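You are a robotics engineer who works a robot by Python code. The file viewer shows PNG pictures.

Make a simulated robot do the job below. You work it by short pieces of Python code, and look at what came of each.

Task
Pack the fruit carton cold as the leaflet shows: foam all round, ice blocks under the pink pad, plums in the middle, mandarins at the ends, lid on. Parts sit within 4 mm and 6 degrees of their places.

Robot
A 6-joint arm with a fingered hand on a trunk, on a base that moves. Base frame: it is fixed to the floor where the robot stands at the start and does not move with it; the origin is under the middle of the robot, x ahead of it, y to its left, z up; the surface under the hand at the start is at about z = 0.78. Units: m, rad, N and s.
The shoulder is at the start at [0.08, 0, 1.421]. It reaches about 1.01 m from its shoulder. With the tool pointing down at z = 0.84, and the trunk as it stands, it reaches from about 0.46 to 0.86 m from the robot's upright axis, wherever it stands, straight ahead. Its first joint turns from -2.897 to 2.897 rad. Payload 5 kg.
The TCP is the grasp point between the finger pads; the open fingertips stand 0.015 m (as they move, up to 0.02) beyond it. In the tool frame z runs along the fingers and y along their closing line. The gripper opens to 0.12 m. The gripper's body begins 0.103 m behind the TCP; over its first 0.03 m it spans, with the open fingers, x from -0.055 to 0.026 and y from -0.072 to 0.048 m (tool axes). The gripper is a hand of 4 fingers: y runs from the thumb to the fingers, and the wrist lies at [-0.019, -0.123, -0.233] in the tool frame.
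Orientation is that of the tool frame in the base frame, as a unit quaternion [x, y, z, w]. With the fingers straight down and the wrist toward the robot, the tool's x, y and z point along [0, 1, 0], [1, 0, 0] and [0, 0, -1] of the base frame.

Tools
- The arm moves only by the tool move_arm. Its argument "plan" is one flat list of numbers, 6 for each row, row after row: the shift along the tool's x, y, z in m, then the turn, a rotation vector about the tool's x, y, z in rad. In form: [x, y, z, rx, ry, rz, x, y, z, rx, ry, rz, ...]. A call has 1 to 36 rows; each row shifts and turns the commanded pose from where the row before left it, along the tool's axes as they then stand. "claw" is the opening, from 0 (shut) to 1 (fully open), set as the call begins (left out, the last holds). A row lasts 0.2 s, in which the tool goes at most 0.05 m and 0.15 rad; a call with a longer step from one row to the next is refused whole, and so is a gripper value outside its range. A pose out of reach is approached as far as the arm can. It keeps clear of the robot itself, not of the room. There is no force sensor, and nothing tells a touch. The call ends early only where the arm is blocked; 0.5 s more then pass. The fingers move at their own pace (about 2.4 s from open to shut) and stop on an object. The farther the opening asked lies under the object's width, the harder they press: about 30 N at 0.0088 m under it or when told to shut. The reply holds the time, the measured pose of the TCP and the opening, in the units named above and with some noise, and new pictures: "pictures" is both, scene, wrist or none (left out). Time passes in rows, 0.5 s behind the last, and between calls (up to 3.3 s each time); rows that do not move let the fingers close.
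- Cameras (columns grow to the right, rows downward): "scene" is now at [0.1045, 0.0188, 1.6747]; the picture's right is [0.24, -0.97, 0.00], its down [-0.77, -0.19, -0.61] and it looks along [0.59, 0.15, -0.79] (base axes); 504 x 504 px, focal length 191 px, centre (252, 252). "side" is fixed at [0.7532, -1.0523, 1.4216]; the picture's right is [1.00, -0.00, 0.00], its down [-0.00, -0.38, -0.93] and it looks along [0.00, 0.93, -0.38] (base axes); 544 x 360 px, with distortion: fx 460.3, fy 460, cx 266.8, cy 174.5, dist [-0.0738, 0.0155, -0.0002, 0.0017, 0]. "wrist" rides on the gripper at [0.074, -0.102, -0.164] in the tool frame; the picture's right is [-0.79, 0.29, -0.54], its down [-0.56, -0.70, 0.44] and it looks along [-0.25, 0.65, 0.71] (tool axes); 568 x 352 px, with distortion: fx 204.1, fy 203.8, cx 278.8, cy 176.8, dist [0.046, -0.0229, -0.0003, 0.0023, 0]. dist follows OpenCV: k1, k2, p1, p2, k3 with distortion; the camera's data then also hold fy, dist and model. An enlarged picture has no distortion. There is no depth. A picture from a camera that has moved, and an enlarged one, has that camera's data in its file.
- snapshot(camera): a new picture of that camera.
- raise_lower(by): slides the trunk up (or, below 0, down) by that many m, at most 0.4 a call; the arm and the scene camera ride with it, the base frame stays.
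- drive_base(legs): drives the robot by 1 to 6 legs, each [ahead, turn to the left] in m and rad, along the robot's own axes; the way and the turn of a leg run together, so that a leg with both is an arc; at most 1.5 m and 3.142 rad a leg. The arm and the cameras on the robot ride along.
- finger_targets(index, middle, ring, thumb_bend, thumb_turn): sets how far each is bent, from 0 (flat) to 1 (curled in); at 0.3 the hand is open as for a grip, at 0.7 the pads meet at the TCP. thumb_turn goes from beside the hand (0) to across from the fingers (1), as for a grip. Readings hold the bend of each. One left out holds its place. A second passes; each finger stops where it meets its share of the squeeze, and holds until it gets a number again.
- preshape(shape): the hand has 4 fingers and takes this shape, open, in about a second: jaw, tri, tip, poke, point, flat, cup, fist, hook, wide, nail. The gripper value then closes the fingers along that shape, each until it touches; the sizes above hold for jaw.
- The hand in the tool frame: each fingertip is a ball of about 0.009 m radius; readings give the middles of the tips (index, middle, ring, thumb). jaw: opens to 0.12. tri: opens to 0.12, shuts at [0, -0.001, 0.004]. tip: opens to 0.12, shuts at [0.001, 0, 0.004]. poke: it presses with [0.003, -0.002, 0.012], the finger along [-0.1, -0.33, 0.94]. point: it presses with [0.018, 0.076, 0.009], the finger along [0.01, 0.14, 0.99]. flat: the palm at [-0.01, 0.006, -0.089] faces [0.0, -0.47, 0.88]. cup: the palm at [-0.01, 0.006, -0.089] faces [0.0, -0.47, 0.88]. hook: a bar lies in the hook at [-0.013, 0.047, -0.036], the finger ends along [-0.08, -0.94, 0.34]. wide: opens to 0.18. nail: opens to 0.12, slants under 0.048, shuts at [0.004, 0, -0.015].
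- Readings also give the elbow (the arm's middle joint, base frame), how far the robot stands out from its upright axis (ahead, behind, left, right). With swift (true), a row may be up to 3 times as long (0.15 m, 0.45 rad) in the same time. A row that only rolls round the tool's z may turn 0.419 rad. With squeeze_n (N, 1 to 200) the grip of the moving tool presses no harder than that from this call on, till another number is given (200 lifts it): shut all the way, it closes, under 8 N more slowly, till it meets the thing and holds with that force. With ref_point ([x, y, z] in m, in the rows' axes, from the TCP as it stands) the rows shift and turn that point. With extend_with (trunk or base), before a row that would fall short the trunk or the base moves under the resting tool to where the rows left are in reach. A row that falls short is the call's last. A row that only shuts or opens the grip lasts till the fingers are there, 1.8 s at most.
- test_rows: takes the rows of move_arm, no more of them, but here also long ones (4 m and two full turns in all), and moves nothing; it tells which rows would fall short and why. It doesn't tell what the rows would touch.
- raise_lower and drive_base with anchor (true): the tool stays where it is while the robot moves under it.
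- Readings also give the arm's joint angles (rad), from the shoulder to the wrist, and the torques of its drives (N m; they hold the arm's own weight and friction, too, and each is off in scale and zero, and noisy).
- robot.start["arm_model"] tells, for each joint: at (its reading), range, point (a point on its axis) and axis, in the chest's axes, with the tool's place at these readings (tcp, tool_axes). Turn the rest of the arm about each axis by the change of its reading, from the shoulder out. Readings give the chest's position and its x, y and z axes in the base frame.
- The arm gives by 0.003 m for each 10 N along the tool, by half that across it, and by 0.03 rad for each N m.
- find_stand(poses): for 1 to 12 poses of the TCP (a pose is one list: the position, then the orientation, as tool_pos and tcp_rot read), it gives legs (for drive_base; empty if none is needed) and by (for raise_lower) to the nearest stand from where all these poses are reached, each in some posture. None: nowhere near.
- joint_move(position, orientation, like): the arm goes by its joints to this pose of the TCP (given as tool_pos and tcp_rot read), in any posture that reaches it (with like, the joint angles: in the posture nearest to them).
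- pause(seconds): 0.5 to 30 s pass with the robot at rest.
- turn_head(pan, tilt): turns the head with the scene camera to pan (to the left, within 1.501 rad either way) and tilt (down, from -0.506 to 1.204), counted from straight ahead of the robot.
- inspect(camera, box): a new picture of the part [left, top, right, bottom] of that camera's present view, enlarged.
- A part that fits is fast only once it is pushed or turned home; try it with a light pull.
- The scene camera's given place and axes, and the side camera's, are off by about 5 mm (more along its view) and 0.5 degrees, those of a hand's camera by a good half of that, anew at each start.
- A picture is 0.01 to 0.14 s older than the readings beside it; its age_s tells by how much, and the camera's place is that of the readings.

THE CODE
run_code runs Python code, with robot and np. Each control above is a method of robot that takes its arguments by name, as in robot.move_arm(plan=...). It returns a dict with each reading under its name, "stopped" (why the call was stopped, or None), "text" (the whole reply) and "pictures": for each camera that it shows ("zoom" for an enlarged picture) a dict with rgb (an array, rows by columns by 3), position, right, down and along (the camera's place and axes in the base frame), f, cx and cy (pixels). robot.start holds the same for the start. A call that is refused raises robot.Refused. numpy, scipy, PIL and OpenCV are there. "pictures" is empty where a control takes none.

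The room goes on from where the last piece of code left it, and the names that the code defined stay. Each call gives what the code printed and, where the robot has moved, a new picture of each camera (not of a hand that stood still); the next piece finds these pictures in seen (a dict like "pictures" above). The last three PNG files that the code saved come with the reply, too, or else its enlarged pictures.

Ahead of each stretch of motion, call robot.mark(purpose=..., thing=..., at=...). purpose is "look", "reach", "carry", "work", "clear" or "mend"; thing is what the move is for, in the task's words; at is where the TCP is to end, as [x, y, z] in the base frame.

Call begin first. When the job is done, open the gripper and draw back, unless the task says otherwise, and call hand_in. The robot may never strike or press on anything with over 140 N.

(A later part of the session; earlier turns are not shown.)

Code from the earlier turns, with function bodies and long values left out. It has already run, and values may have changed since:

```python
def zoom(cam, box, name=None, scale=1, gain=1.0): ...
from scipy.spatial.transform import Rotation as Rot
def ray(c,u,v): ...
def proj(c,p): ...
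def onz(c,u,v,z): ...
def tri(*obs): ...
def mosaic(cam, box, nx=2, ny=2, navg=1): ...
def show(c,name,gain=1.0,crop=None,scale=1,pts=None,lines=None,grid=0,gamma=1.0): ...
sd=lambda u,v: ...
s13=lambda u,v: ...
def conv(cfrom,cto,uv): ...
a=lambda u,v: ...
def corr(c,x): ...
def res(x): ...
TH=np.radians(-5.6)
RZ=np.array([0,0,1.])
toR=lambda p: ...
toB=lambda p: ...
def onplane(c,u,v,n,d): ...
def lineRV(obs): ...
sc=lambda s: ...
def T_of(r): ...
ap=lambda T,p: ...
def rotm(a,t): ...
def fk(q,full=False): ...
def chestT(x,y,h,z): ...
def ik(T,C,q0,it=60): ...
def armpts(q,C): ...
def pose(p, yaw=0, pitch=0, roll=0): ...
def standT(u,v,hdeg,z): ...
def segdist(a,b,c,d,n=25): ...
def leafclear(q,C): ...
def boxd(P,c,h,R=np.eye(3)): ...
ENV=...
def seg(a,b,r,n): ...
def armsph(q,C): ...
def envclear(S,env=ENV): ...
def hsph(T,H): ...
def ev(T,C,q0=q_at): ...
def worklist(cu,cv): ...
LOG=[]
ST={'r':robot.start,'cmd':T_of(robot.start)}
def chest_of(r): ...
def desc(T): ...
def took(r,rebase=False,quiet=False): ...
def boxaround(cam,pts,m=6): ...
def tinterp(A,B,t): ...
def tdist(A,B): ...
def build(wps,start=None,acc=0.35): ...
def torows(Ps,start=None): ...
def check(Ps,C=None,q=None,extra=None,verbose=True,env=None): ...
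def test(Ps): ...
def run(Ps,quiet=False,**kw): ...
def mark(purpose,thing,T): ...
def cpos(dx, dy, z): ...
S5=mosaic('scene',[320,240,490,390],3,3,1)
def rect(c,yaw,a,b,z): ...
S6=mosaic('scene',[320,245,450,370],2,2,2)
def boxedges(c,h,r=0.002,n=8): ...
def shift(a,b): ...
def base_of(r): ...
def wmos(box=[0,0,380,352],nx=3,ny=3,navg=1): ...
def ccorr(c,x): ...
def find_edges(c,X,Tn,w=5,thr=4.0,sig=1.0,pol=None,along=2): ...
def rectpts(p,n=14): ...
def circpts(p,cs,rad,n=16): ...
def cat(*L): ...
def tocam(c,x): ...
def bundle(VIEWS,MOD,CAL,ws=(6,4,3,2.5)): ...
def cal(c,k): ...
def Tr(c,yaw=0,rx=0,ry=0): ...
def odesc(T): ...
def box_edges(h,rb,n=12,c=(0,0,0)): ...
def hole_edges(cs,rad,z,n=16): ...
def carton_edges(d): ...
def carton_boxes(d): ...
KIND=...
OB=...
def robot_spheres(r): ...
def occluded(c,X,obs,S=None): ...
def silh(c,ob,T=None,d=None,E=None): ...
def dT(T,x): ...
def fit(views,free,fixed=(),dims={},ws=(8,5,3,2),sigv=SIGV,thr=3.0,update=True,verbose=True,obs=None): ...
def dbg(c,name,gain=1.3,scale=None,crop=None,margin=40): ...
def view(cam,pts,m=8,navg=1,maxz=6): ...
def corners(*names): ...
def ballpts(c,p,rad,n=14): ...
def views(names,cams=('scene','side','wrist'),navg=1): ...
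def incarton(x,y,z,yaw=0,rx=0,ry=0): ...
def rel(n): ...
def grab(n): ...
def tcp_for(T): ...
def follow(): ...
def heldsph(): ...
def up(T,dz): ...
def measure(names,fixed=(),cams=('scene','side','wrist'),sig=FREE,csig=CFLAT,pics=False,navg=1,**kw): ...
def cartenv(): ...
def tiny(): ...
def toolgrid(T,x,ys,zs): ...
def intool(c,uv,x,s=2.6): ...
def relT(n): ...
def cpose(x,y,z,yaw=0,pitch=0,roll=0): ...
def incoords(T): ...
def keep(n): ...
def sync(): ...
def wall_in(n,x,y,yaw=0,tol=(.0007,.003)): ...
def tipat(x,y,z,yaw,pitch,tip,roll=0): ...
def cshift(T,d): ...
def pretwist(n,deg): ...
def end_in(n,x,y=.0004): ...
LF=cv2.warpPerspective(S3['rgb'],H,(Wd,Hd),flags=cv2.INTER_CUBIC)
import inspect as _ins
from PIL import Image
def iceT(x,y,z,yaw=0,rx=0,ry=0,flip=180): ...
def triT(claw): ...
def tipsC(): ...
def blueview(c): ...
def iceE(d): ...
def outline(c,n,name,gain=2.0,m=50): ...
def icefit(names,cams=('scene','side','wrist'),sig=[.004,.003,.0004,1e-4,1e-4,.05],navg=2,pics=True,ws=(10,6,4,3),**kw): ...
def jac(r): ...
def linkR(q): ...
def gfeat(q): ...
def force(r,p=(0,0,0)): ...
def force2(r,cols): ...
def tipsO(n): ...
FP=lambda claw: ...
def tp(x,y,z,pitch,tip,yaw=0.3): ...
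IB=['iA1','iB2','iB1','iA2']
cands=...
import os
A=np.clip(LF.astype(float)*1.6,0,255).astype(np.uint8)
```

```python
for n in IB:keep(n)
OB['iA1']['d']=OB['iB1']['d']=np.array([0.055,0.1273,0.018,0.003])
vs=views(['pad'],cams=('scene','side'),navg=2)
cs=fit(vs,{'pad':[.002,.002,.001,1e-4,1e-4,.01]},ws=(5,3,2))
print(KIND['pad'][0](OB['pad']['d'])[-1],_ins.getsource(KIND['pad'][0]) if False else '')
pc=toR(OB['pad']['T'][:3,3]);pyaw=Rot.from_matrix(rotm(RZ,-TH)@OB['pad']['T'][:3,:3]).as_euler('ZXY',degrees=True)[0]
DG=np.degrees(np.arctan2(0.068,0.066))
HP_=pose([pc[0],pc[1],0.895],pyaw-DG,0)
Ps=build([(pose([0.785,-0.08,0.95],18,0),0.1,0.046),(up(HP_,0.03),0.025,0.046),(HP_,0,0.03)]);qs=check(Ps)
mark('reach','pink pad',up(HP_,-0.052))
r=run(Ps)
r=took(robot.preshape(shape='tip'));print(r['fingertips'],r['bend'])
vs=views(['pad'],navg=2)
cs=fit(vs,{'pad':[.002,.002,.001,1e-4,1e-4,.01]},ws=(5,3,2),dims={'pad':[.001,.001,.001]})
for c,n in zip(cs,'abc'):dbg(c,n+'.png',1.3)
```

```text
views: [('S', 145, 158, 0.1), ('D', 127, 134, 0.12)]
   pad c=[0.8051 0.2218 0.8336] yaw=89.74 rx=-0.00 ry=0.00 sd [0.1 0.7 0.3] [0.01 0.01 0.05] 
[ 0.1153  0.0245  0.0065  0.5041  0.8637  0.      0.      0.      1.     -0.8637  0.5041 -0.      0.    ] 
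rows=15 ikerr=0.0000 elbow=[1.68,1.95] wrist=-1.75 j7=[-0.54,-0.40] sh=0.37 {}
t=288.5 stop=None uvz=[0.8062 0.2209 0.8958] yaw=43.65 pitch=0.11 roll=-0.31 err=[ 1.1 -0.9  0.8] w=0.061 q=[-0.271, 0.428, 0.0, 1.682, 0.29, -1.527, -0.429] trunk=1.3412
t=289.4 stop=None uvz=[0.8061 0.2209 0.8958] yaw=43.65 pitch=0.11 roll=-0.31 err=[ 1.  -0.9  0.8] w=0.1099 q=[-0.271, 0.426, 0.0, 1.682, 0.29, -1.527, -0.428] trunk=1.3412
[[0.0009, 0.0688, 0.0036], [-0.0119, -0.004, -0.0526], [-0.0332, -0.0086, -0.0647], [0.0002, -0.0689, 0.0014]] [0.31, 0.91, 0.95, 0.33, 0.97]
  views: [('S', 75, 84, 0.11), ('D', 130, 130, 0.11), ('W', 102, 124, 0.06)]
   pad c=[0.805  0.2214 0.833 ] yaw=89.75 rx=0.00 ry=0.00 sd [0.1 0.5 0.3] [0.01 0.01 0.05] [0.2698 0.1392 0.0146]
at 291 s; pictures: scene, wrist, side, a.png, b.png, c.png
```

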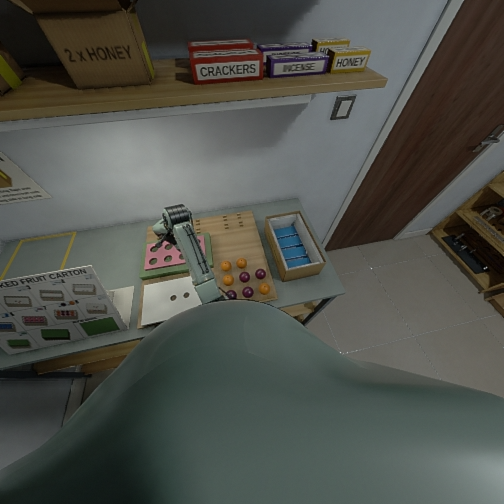

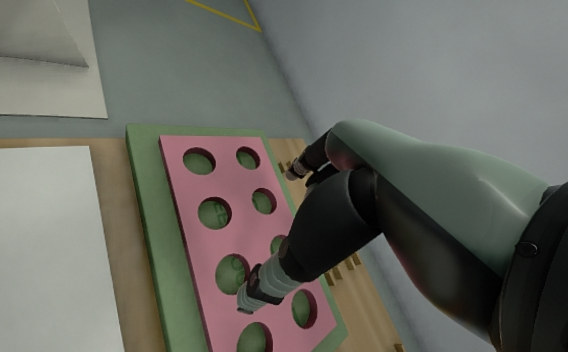

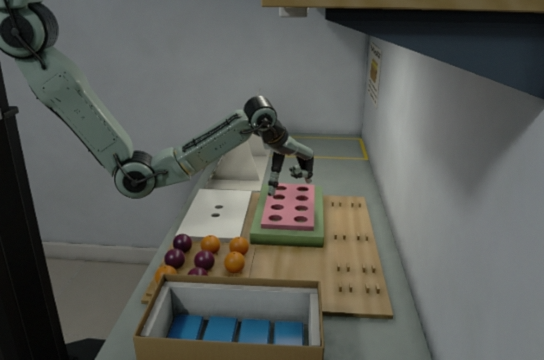

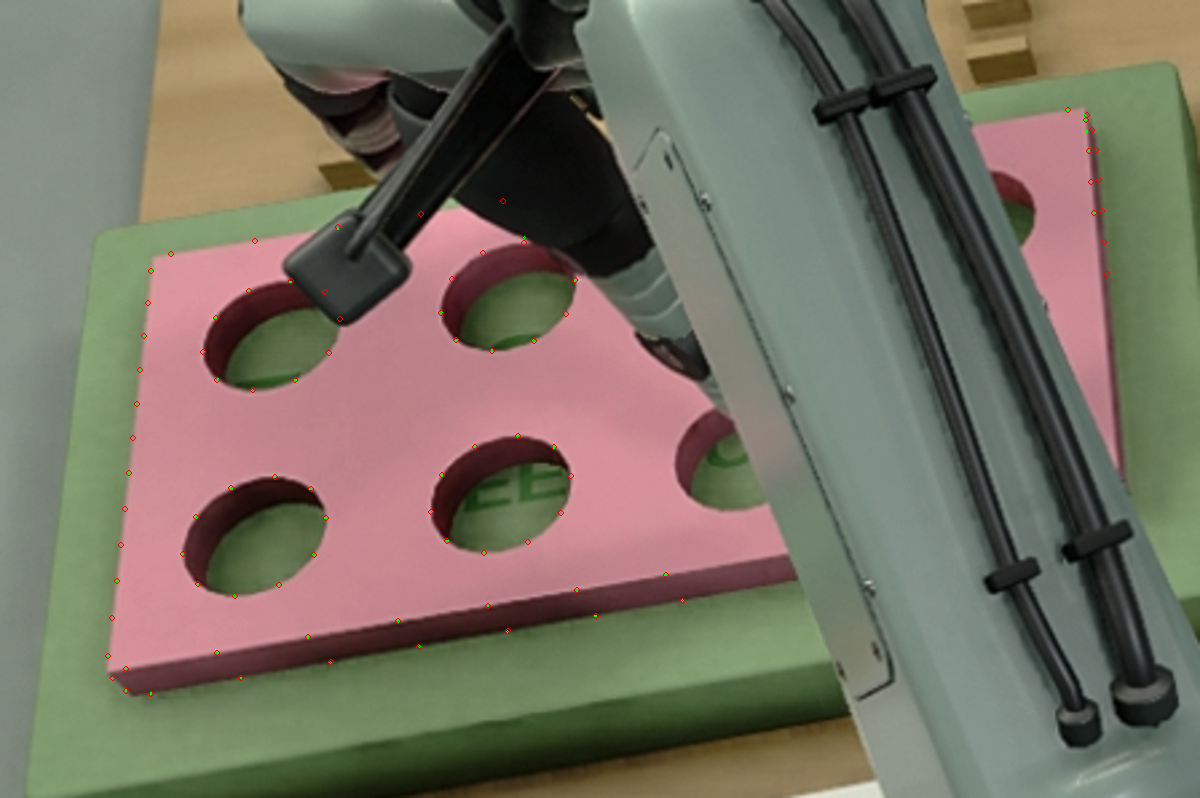

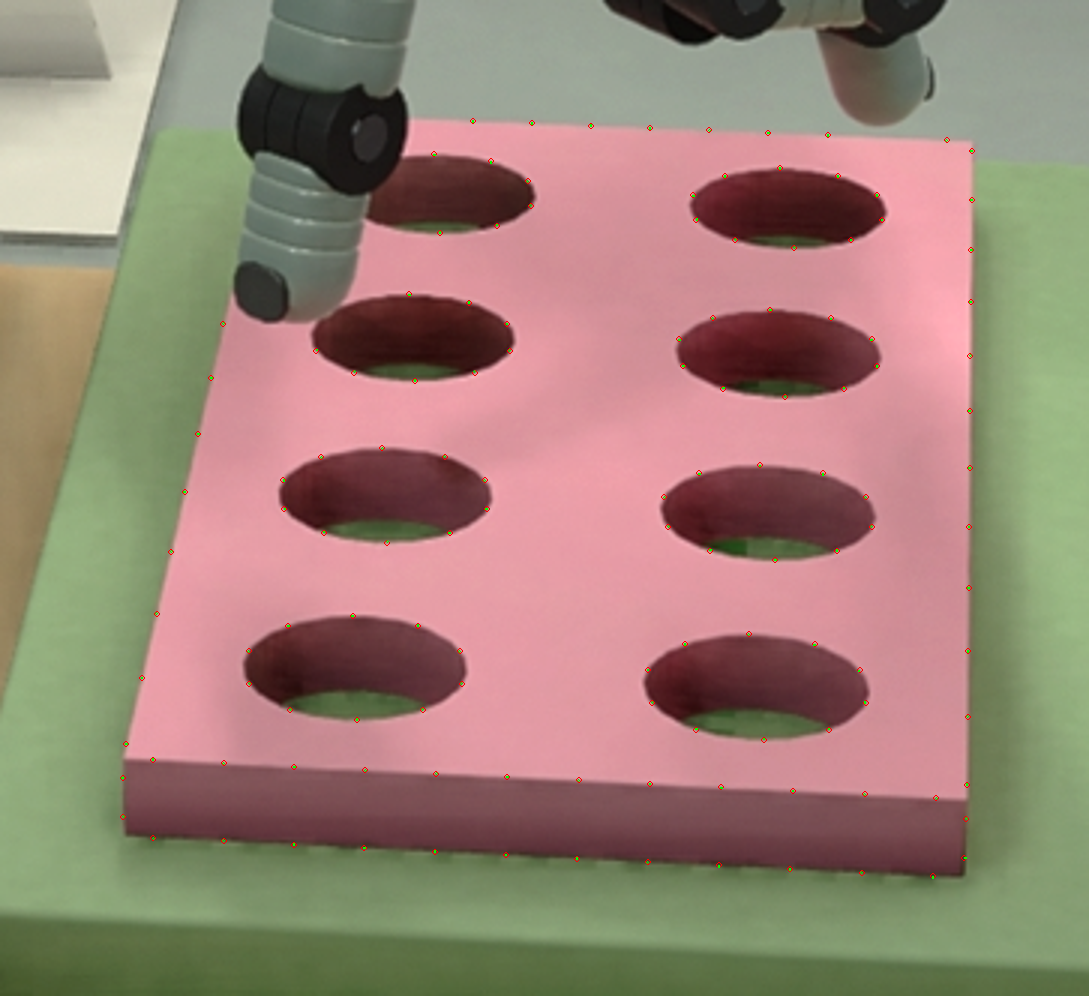

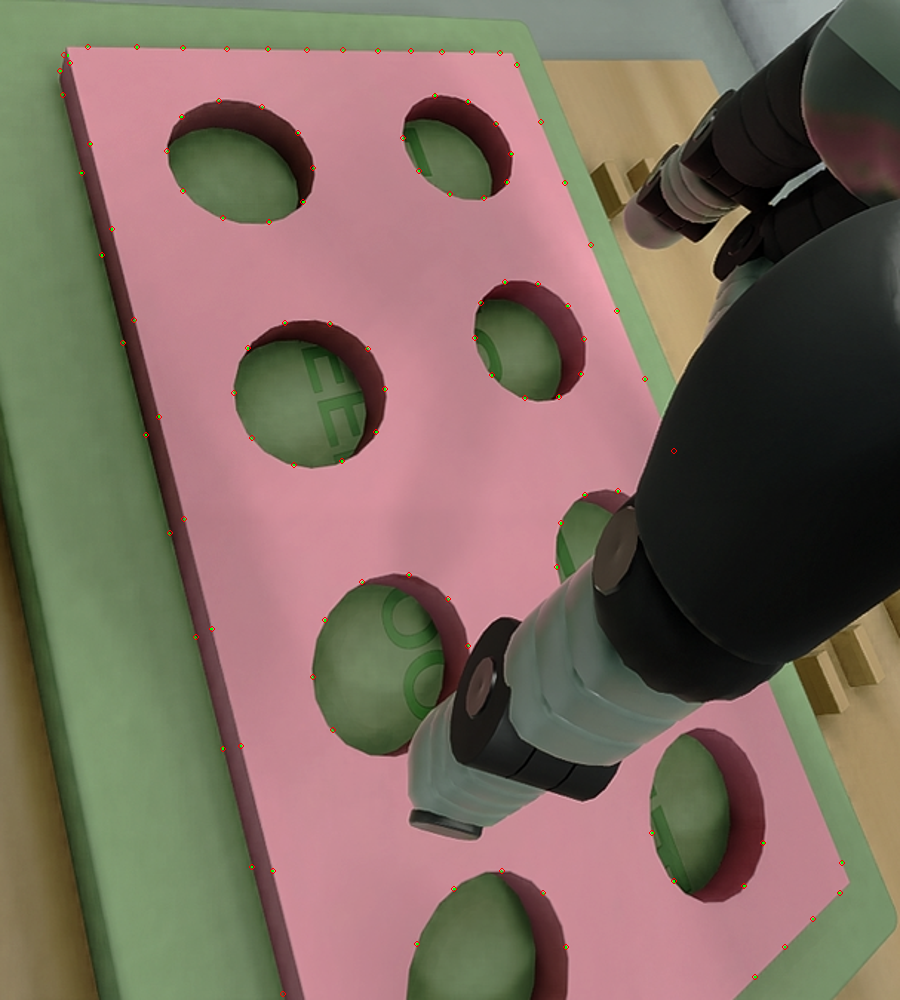

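```python
pc=toR(OB['pad']['T'][:3,3]);pyaw=Rot.from_matrix(rotm(RZ,-TH)@OB['pad']['T'][:3,:3]).as_euler('ZXY',degrees=True)[0]
Gp=pose([pc[0]-0.0008,pc[1]+0.0009,0.8413],pyaw-DG+0.2,-0.5)
mark('reach','pink pad',Gp)
r=run(build([(Gp,0,0.0085)]),claw=0.565);print(r['fingertips'],tipsO('pad'),force(r))
c=view('side',corners('pad'),m=10);show(c,'b.png',1.3,scale=1.3)
c=cal(mosaic('wrist',[200,140,350,300],2,2,1),'W');show(c,'c.png',1.5)
```

```text
t=293.1 stop=None uvz=[0.8048 0.2227 0.8414] yaw=43.65 pitch=-0.41 roll=-0.31 err=[0.6 0.4 0.1] w=0.0676 q=[-0.272, 0.374, 0.0, 1.597, 0.297, -1.386, -0.469] trunk=1.3412
[[0.0002, 0.0424, 0.0045], [-0.0127, -0.0043, -0.0557], [-0.033, -0.0077, -0.0643], [0.0002, -0.0444, 0.004]] [[30.9, -30.3, 4.2], [-10.8, -5.0, 64.1], [-27.8, -16.6, 72.8], [-29.3, 32.3, 4.1]] (array([-0.7, -0.6,  2.7]), array([0.7, 0.6, 1.1]), array([ 0.1,  1. , -0.8, -0.1, -0.2,  0.5]))
at 293 s; pictures: scene, wrist, side, b.png, c.png
```

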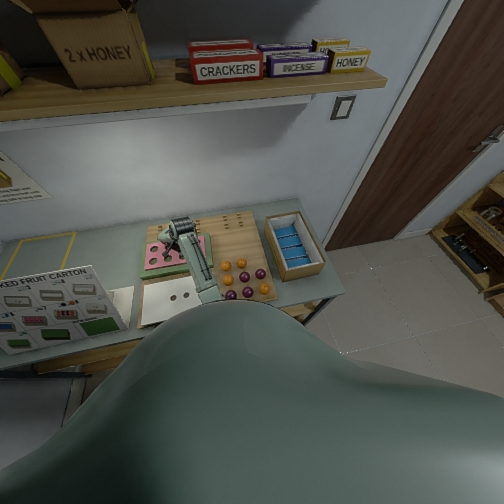

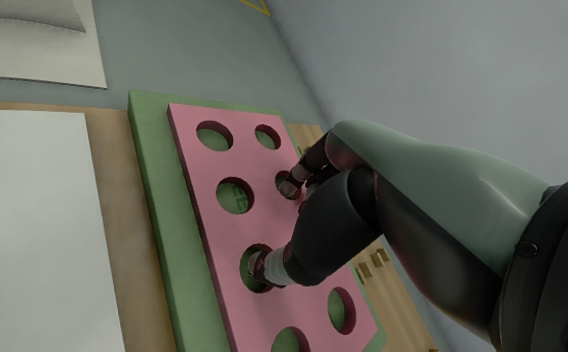

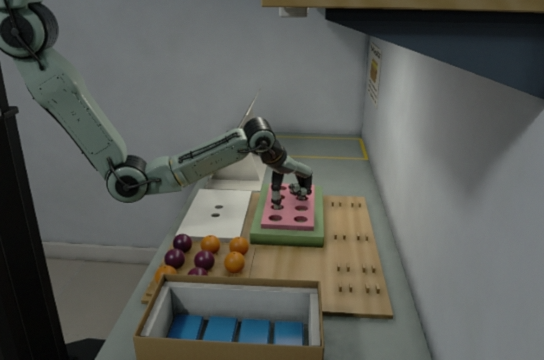

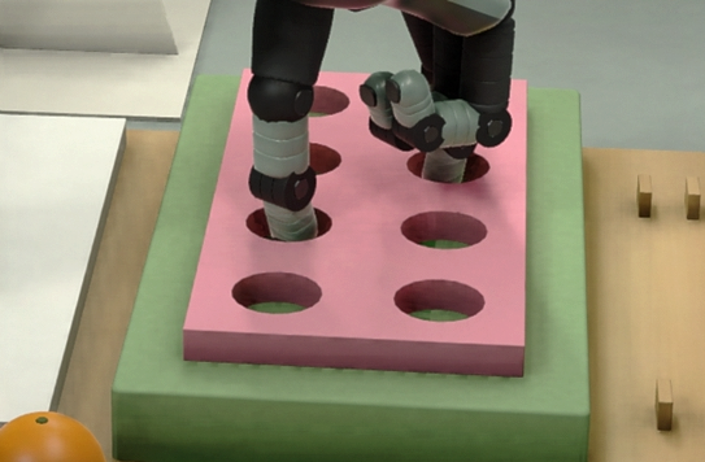

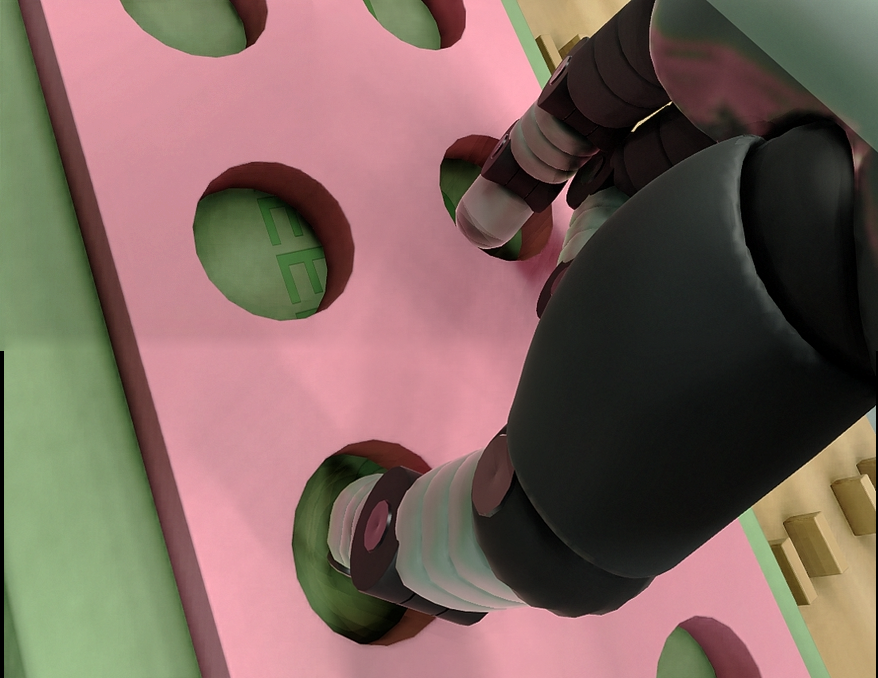

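```python
r=run([ST['cmd']],claw=0.43);print(r['fingertips'],r['bend'],force(r))
vs=views(['pad'],navg=1)
cs=fit(vs,{'pad':[.002,.002,.0005,.005,.005,.02]},ws=(8,5,3,2));print(tipsO('pad'))
grab('pad')
Hh=tcp_for(incarton(0.002,0,0.136));print(desc(Hh))
L_=up(ST['cmd'],0.05)
Ps=build([(L_,0.025,0.02),(pose([0.78,0.03,0.955],12,-0.5),0.08,0.046),(up(Hh,0.028),0.025,0.046),(Hh,0,0.025)])
E2_=dict(ENV);E2_.pop('parts')
qs=check(Ps,extra=heldsph(),env=E2_);print([round(float(toR(T[:3,3])[2]),3) for T in Ps]);tiny()
```

```text
t=294.6 stop=None uvz=[0.8041 0.2233 0.8421] yaw=43.65 pitch=-0.46 roll=-0.41 err=[-0.   1.1  0.8] w=0.0414 q=[-0.272, 0.372, 0.0, 1.599, 0.297, -1.386, -0.468] trunk=1.3412
[[0.0011, 0.0271, 0.0053], [-0.0118, -0.0038, -0.0631], [-0.0335, -0.0086, -0.0706], [0.0001, -0.0327, 0.0033]] [0.57, 0.97, 0.98, 0.55, 1.0] (array([ 0.4, -0. ,  1.7]), array([0.7, 0.6, 1.2]), array([-0.9, -0.1,  0.6, -0.4, -0. , -0.3]))
  views: [('S', 72, 78, 0.09), ('D', 97, 98, 0.13), ('W', 92, 118, 0.03)]
   pad c=[0.8039 0.2203 0.8332] yaw=90.09 rx=0.06 ry=0.03 sd [0.1 0.5 0.2] [0.06 0.08 0.05] 
[[22.5, -19.2, 3.8], [-8.2, -4.9, 72.0], [-27.2, -16.2, 79.7], [-19.4, 23.5, 5.3]]
uvz=[ 0.7345 -0.3225  0.9241] yaw=-44.68 pitch=-0.56 roll=-0.01
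rows=17 ikerr=0.0000 elbow=[1.62,2.10] wrist=-1.74 j7=[-0.47,0.19] sh=0.29 {'table': 0.054, 'cw0': 0.022, 'cw1': 0.019, 'cw2': 0.02, 'cw3': 0.021}
[0.852, 0.872, 0.895, 0.909, 0.923, 0.937, 0.947, 0.953, 0.954, 0.954, 0.954, 0.953, 0.953, 0.952, 0.951, 0.934, 0.924]
at 295 s; pictures: scene, wrist, side, z.png
```

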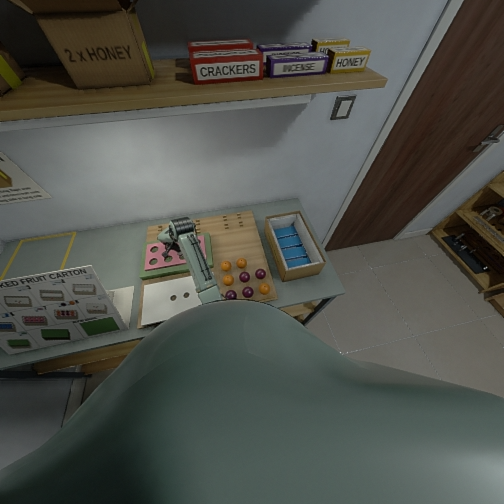

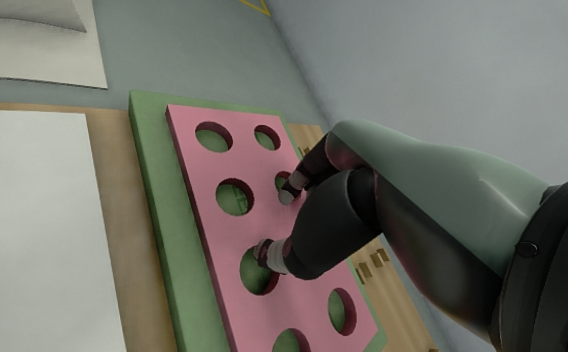

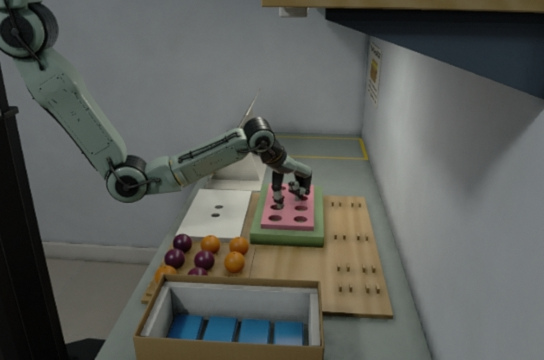

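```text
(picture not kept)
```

```python
c=view('side',ap(OB['pad']['T'],[[-.06,-.06,0],[.06,.06,0],[.06,-.06,0.05],[-.06,.06,0.05]]),m=6,navg=3);show(c,'b.png',1.3,scale=2)
c=cal(mosaic('wrist',[230,160,320,300],1,2,2),'W');show(c,'c.png',1.5,scale=1.5)
print(ST['r']['text'])
for l in LOG:
    if l.get('shape')=='tip':print(l['clock'],l['gripper_width'],l['fingertips'][0],l['fingertips'][3])
```

```text
clock: 294.6
tool_pos: [0.8221, 0.1438, 0.8421]
tcp_rot: [0.438, 0.899, 0.002, 0.005]
gripper_width: 0.0414
shape: tip
bend: [0.57, 0.97, 0.98, 0.55, 1.0]
fingertips: [[0.0011, 0.0271, 0.0053], [-0.0118, -0.0038, -0.0631], [-0.0335, -0.0086, -0.0706], [0.0001, -0.0327, 0.0033]]
joint angles: [-0.272, 0.372, 0.0, 1.599, 0.297, -1.386, -0.468]
joint torques: [-0.07, 18.58, 0.26, 8.3, 0.39, 1.04, 0.31]
elbow: [0.411, -0.0026, 0.9772]
joints allow a turn about the tool's z of: [2.793, -1.745]
trunk travel left (down, up): [-0.619, 0.221]
robot x, y, heading: [0.1509, -0.0234, -0.109]
stands out: [0.718, 0.296, 0.338, 0.338]
chest position: [0.1503, -0.0236, 1.3412]
chest axes: [[0.9941, -0.1089, 0.0002], [0.1089, 0.9941, 0.0], [-0.0002, 0.0, 1.0]]
head pan, tilt: [-0.202, 1.0]
72.9 0.1123 [0.0003, 0.0693, 0.0028] [-0.0004, -0.0695, 0.0023]
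79.1 0.0331 [0.0007, 0.0261, 0.0047] [-0.0001, -0.0274, 0.0042]
80.2 0.0335 [0.0007, 0.0261, 0.0047] [-0.0001, -0.0274, 0.0042]
80.9 0.0215 [0.0014, 0.0224, 0.0043] [0.0006, -0.0227, 0.0036]
82.2 0.0234 [0.0012, 0.0214, 0.0045] [0.0007, -0.0215, 0.0032]
86.3 0.0234 [0.0011, 0.0196, 0.0048] [0.0007, -0.0215, 0.0032]
87.3 0.0234 [0.0011, 0.0196, 0.0048] [0.0007, -0.0215, 0.0032]
88.4 0.0232 [0.0011, 0.0196, 0.0048] [0.0007, -0.0215, 0.0032]
90.1 0.0232 [0.0011, 0.0196, 0.0048] [0.0007, -0.0215, 0.0032]
95.8 0.0341 [0.001, 0.0247, 0.0036] [-0.0001, -0.0255, 0.0033]
289.4 0.1099 [0.0009, 0.0688, 0.0036] [0.0002, -0.0689, 0.0014]
293.1 0.0676 [0.0002, 0.0424, 0.0045] [0.0002, -0.0444, 0.004]
294.6 0.0414 [0.0011, 0.0271, 0.0053] [0.0001, -0.0327, 0.0033]
at 295 s; pictures: b.png, c.png
```

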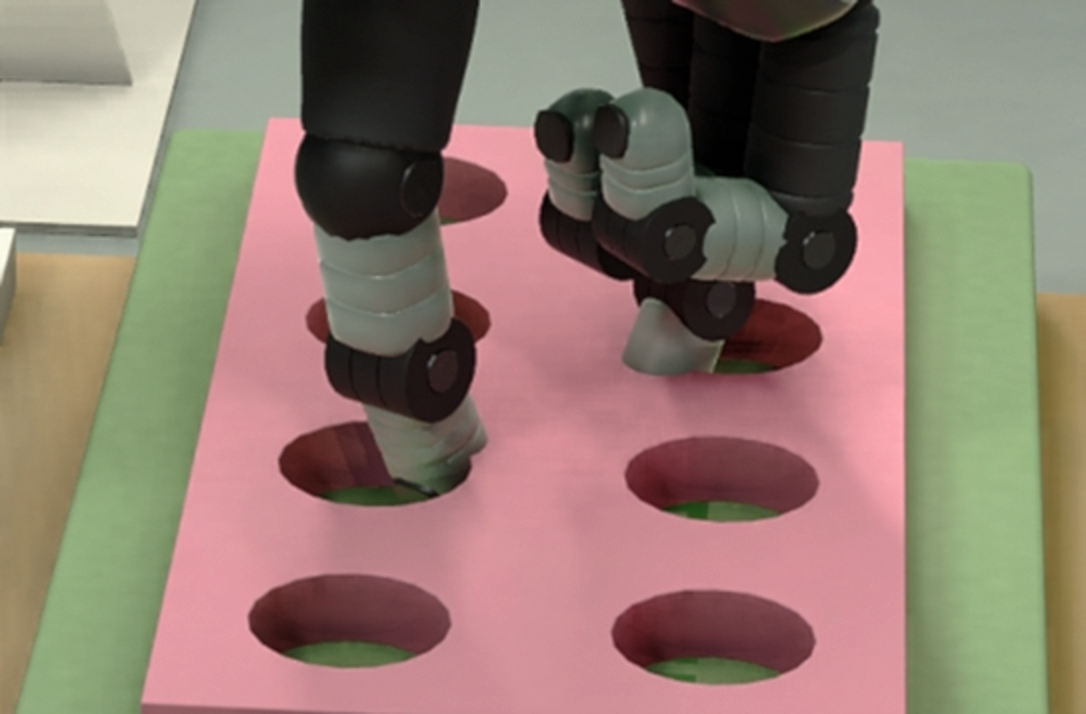

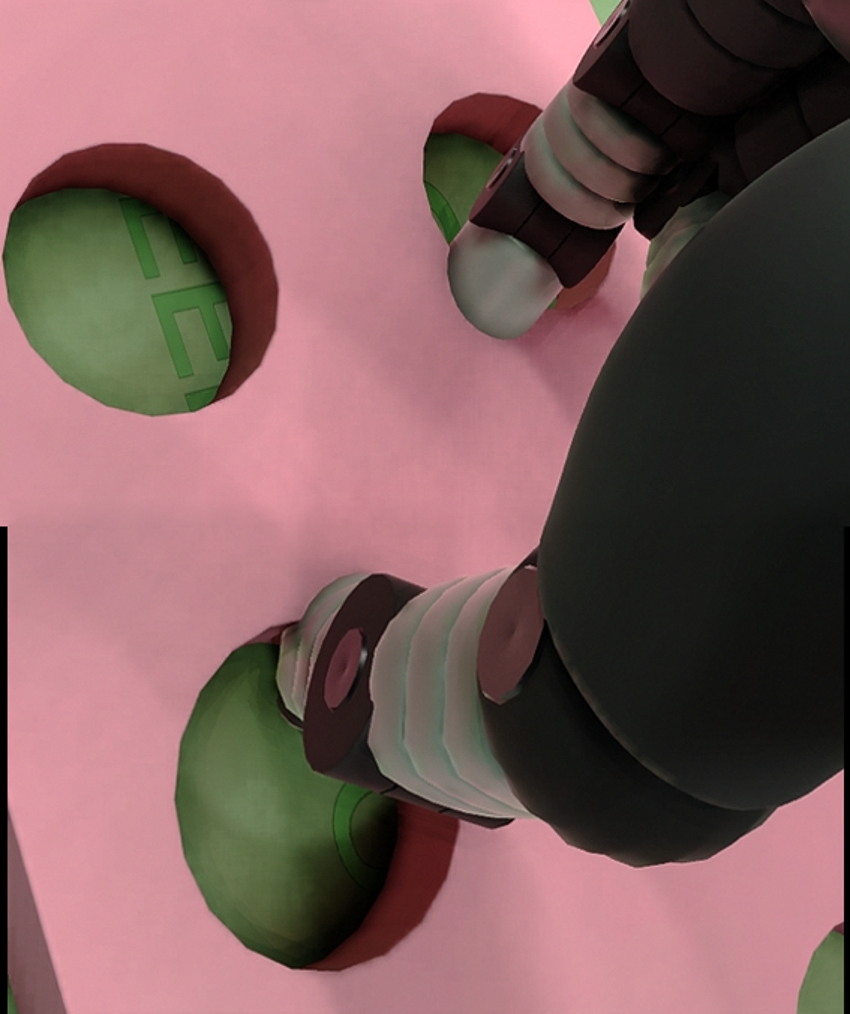

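```python
mark('carry','pink pad',tcp_for(incarton(0,0,0.0445)))
r=run([ST['cmd']]+Ps,claw=0.28,squeeze_n=12);follow();print(r['fingertips'])
cs=measure(['pad'],pics=True,sig=[.003,.003,.003,.08,.08,.03],ws=(14,8,5,3,2));print(tipsO('pad'))
```

```text
t=298.9 stop=None uvz=[ 0.7319 -0.3213  0.9246] yaw=-44.77 pitch=-0.72 roll=-0.38 err=[-2.6  1.2  0.5] w=0.0394 q=[0.525, 0.349, 0.0, 1.906, -0.152, -1.611, 0.188] trunk=1.3412
[[-0.0002, 0.0267, 0.0038], [-0.0123, -0.0018, -0.069], [-0.0328, -0.0052, -0.0778], [0.0004, -0.0306, 0.0028]]
  views: [('S', 128, 141, 0.23), ('D', 173, 220, 0.16), ('W', 138, 200, 0.13)]
   pad c=[ 0.7324 -0.3216  0.9174] yaw=1.04 rx=-0.17 ry=-0.19 sd [0.1 0.2 0.2] [0.07 0.04 0.05] 
   carton c=[ 0.7307 -0.3215  0.7795] yaw=1.23 rx=0.00 ry=0.00 sd [0.1 0.3 0.2] [0.   0.   0.06] 
   rel pad xyz(mm)=[  1.7  -0.1 137.9] yaw=-0.19 rx=-0.17 ry=-0.19
[[18.0, -19.1, 3.6], [-10.6, -6.3, 76.2], [-27.7, -18.1, 85.1], [-21.5, 22.4, 4.1]]
at 299 s; pictures: scene, wrist, side, a.png, b.png, c.png
```

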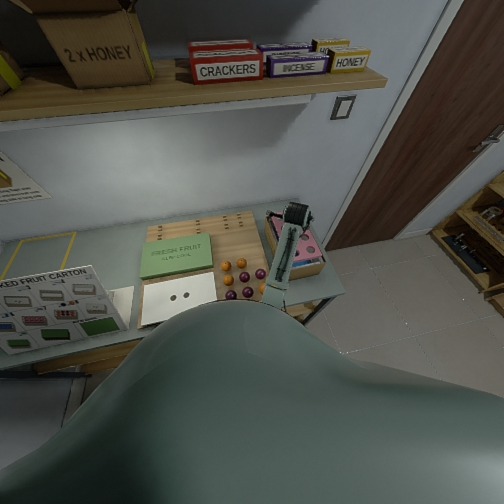

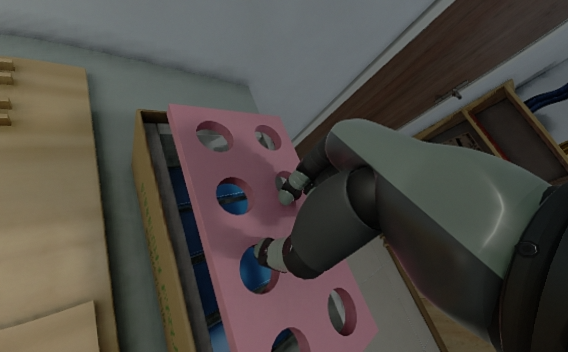

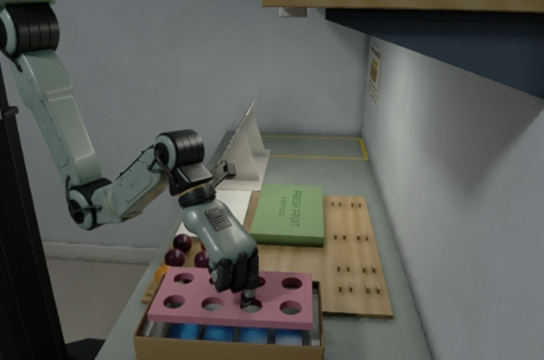

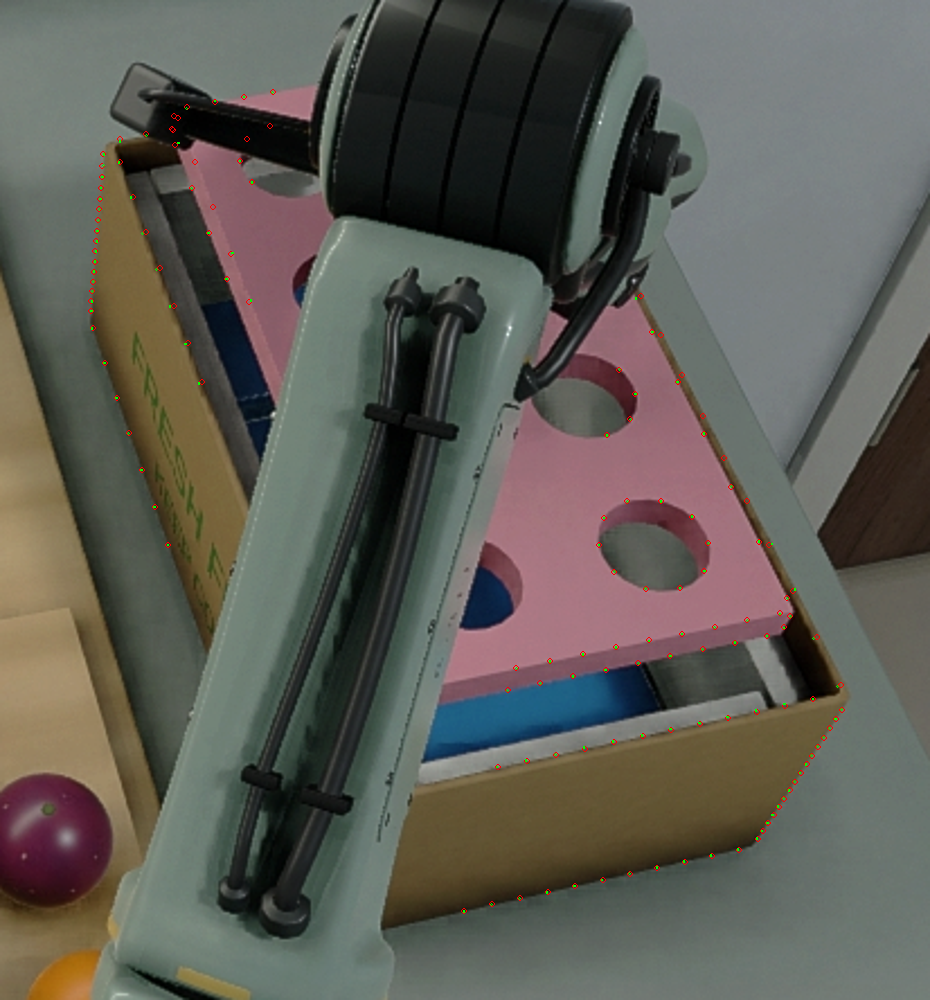

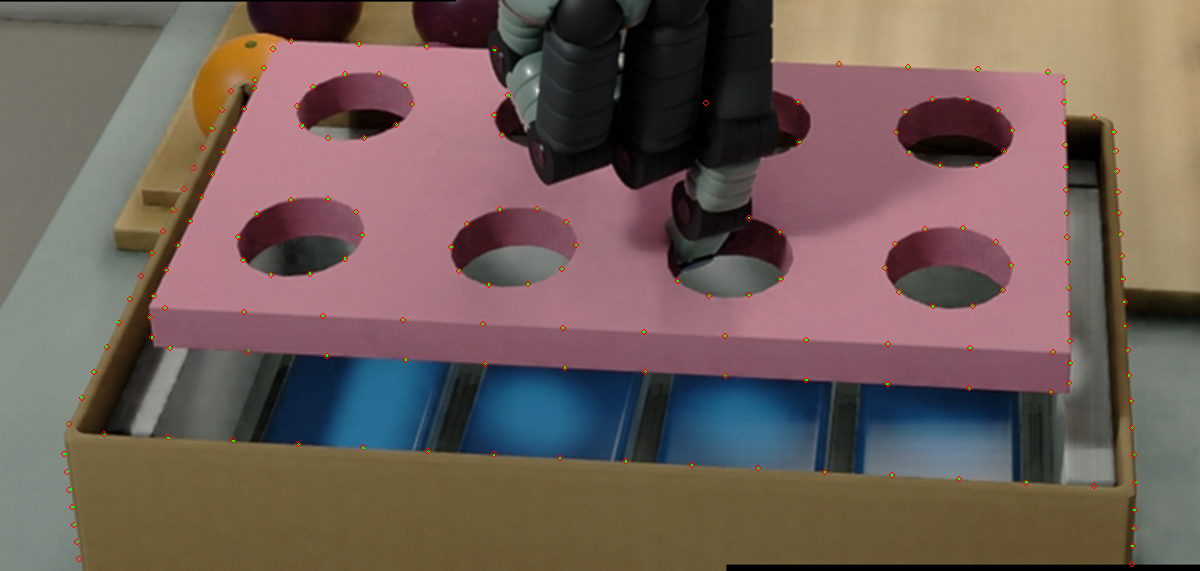

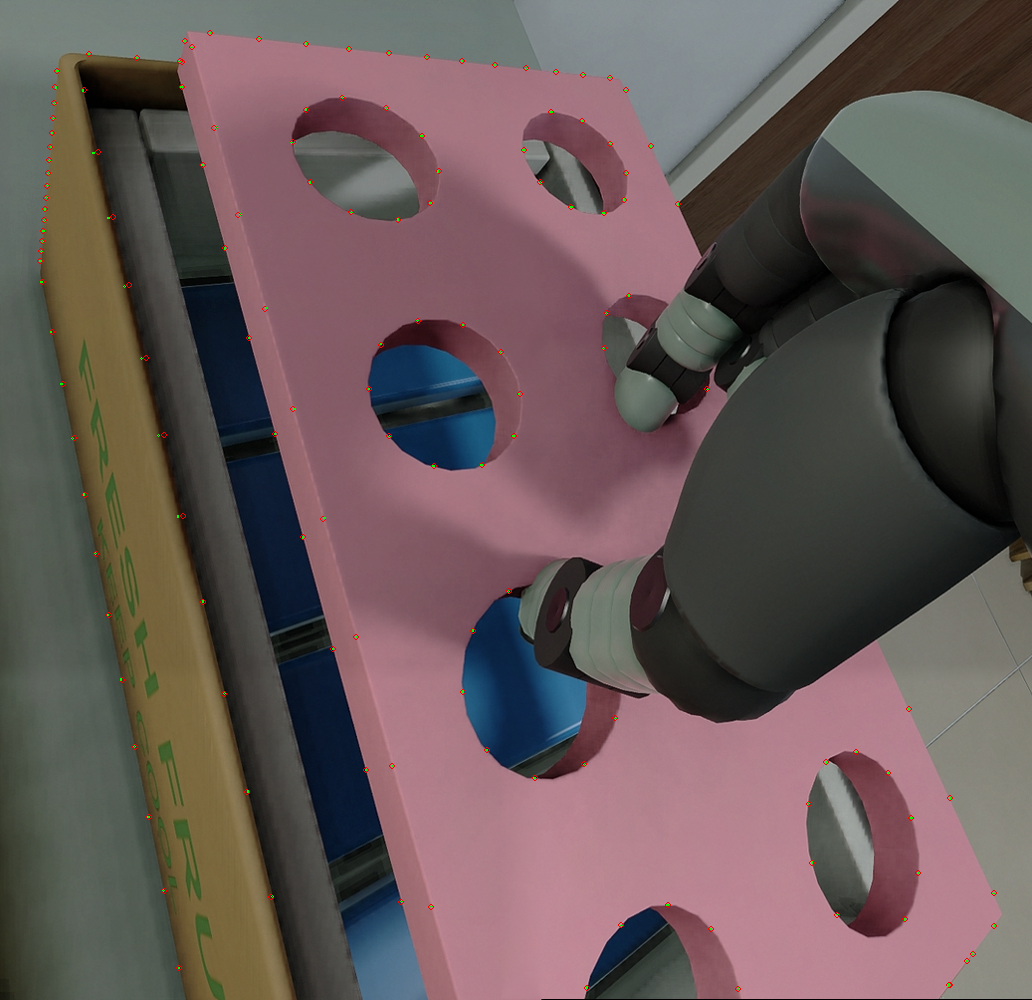

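```python
sync();grab('pad')
D1_=tcp_for(incarton(-0.0005,0.0005,0.1085,0,-0.1,-0.1))
r=run(build([(D1_,0,0.015)]));follow()
cs=measure(['pad'],pics=False,sig=[.002,.002,.002,.02,.02,.02],ws=(6,4,3,2),fixed=());sync()
show(cs[1],'b.png',1.4,scale=1.3);show(cs[2],'c.png',1.7)
```

```text
t=300.0 stop=None uvz=[ 0.7314 -0.3204  0.8958] yaw=-44.78 pitch=-0.79 roll=-0.16 err=[-0.9  1.5  1.1] w=0.0389 q=[0.525, 0.309, 0.0, 1.868, -0.152, -1.532, 0.199] trunk=1.3412
  views: [('S', 129, 143, 0.25), ('D', 177, 227, 0.15), ('W', 153, 221, 0.1)]
   pad c=[ 0.7317 -0.3208  0.8876] yaw=0.74 rx=-0.32 ry=-0.44 sd [0.1 0.2 0.2] [0.07 0.04 0.05] 
   carton c=[ 0.7307 -0.3212  0.7793] yaw=1.25 rx=0.00 ry=0.00 sd [0.1 0.2 0.2] [0.   0.   0.05] 
   rel pad xyz(mm)=[  1.1   0.4 108.3] yaw=-0.51 rx=-0.32 ry=-0.44
at 300 s; pictures: scene, wrist, side, b.png, c.png
```

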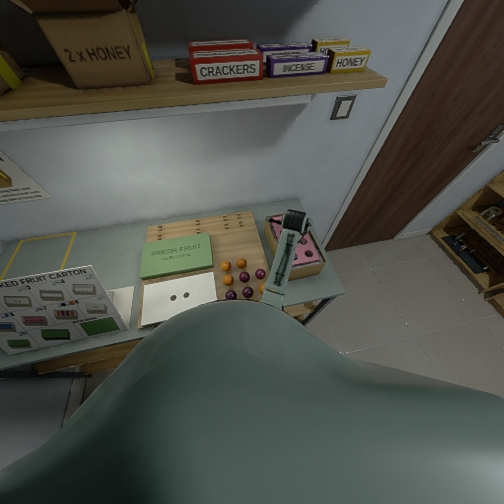

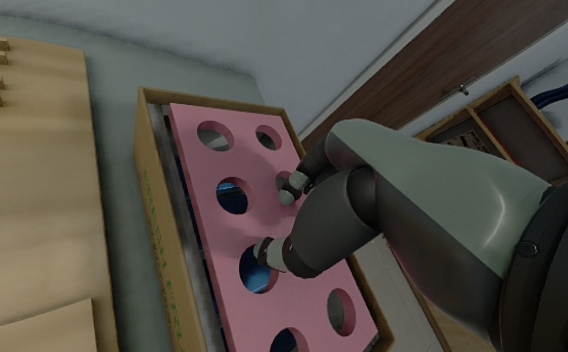

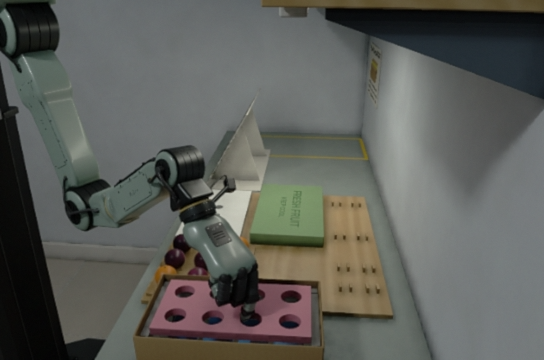

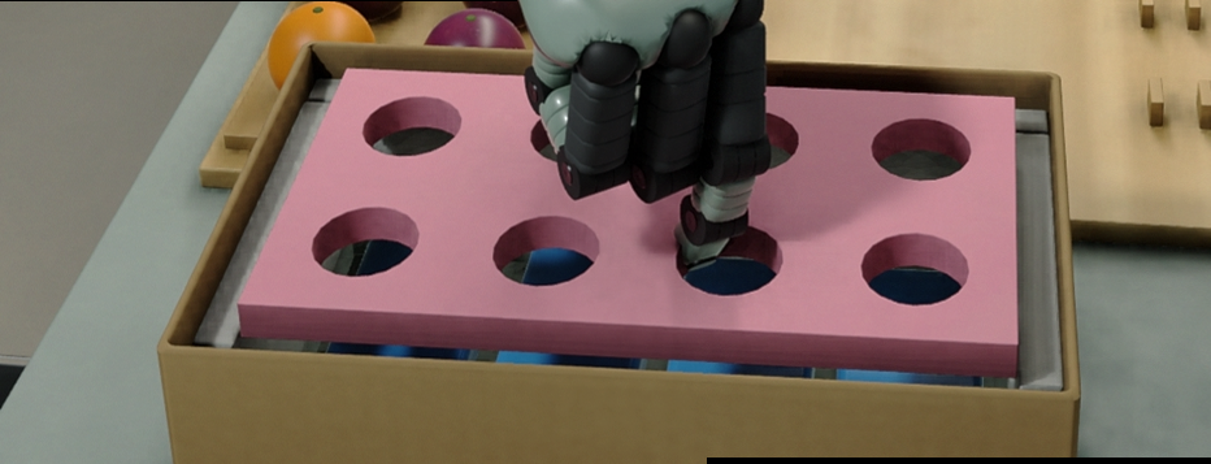

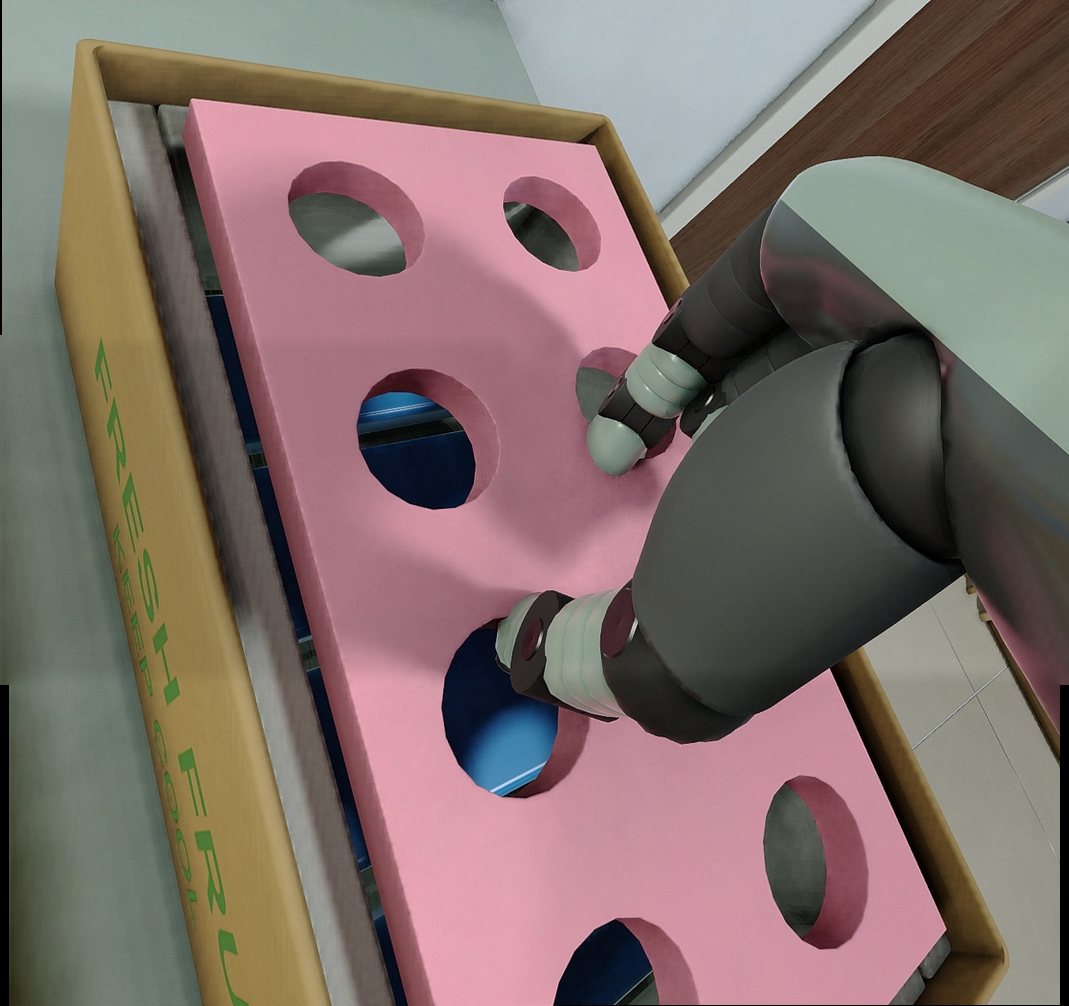

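```python
grab('pad')
W=[tcp_for(incarton(*a)) for a in((-0.0022,0.0005,0.1087,0.15,0,0.6),(-0.0022,0.0005,0.1070,0.12,0,1.3),(-0.0014,0.0005,0.1035,0.1,0,1.5),(-0.0005,0.0005,0.098,0.1,0,1.0),(-0.0005,0.0005,0.091,0.1,0,0.3),(-0.0005,0.0005,0.086,0.1,0,0))]
r=run(W);follow();print(force(r),r['fingertips'])
cs=measure(['pad'],pics=False,sig=[.002,.002,.003,.03,.03,.02],ws=(8,5,3,2));sync()
show(cs[1],'b.png',1.4,scale=1.3)
```

```text
t=301.5 stop=None uvz=[ 0.7286 -0.3228  0.8739] yaw=-44.27 pitch=-0.39 roll=-0.26 err=[-2.2 -1.   1.5] w=0.0389 q=[0.532, 0.284, 0.0, 1.834, -0.143, -1.478, 0.192] trunk=1.3412
(array([-0.1,  0.5,  0.4]), array([0.8, 0.6, 1.2]), array([-1.3, -0.9,  0.4, -0.6,  0.3, -0.1])) [[0.0, 0.0269, 0.005], [-0.0123, -0.0018, -0.069], [-0.0328, -0.0052, -0.0778], [0.0004, -0.0297, 0.0034]]
  views: [('S', 133, 139, 0.24), ('D', 150, 198, 0.15), ('W', 147, 217, 0.12)]
   pad c=[ 0.7291 -0.3226  0.8658] yaw=1.92 rx=-0.13 ry=0.13 sd [0.1 0.2 0.2] [0.09 0.05 0.05] 
   carton c=[ 0.7306 -0.3216  0.7795] yaw=1.27 rx=0.00 ry=0.00 sd [0.1 0.2 0.2] [0.   0.   0.05] 
   rel pad xyz(mm)=[-1.5 -1.  86.2] yaw=0.65 rx=-0.13 ry=0.13
at 302 s; pictures: scene, wrist, side, b.png
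```

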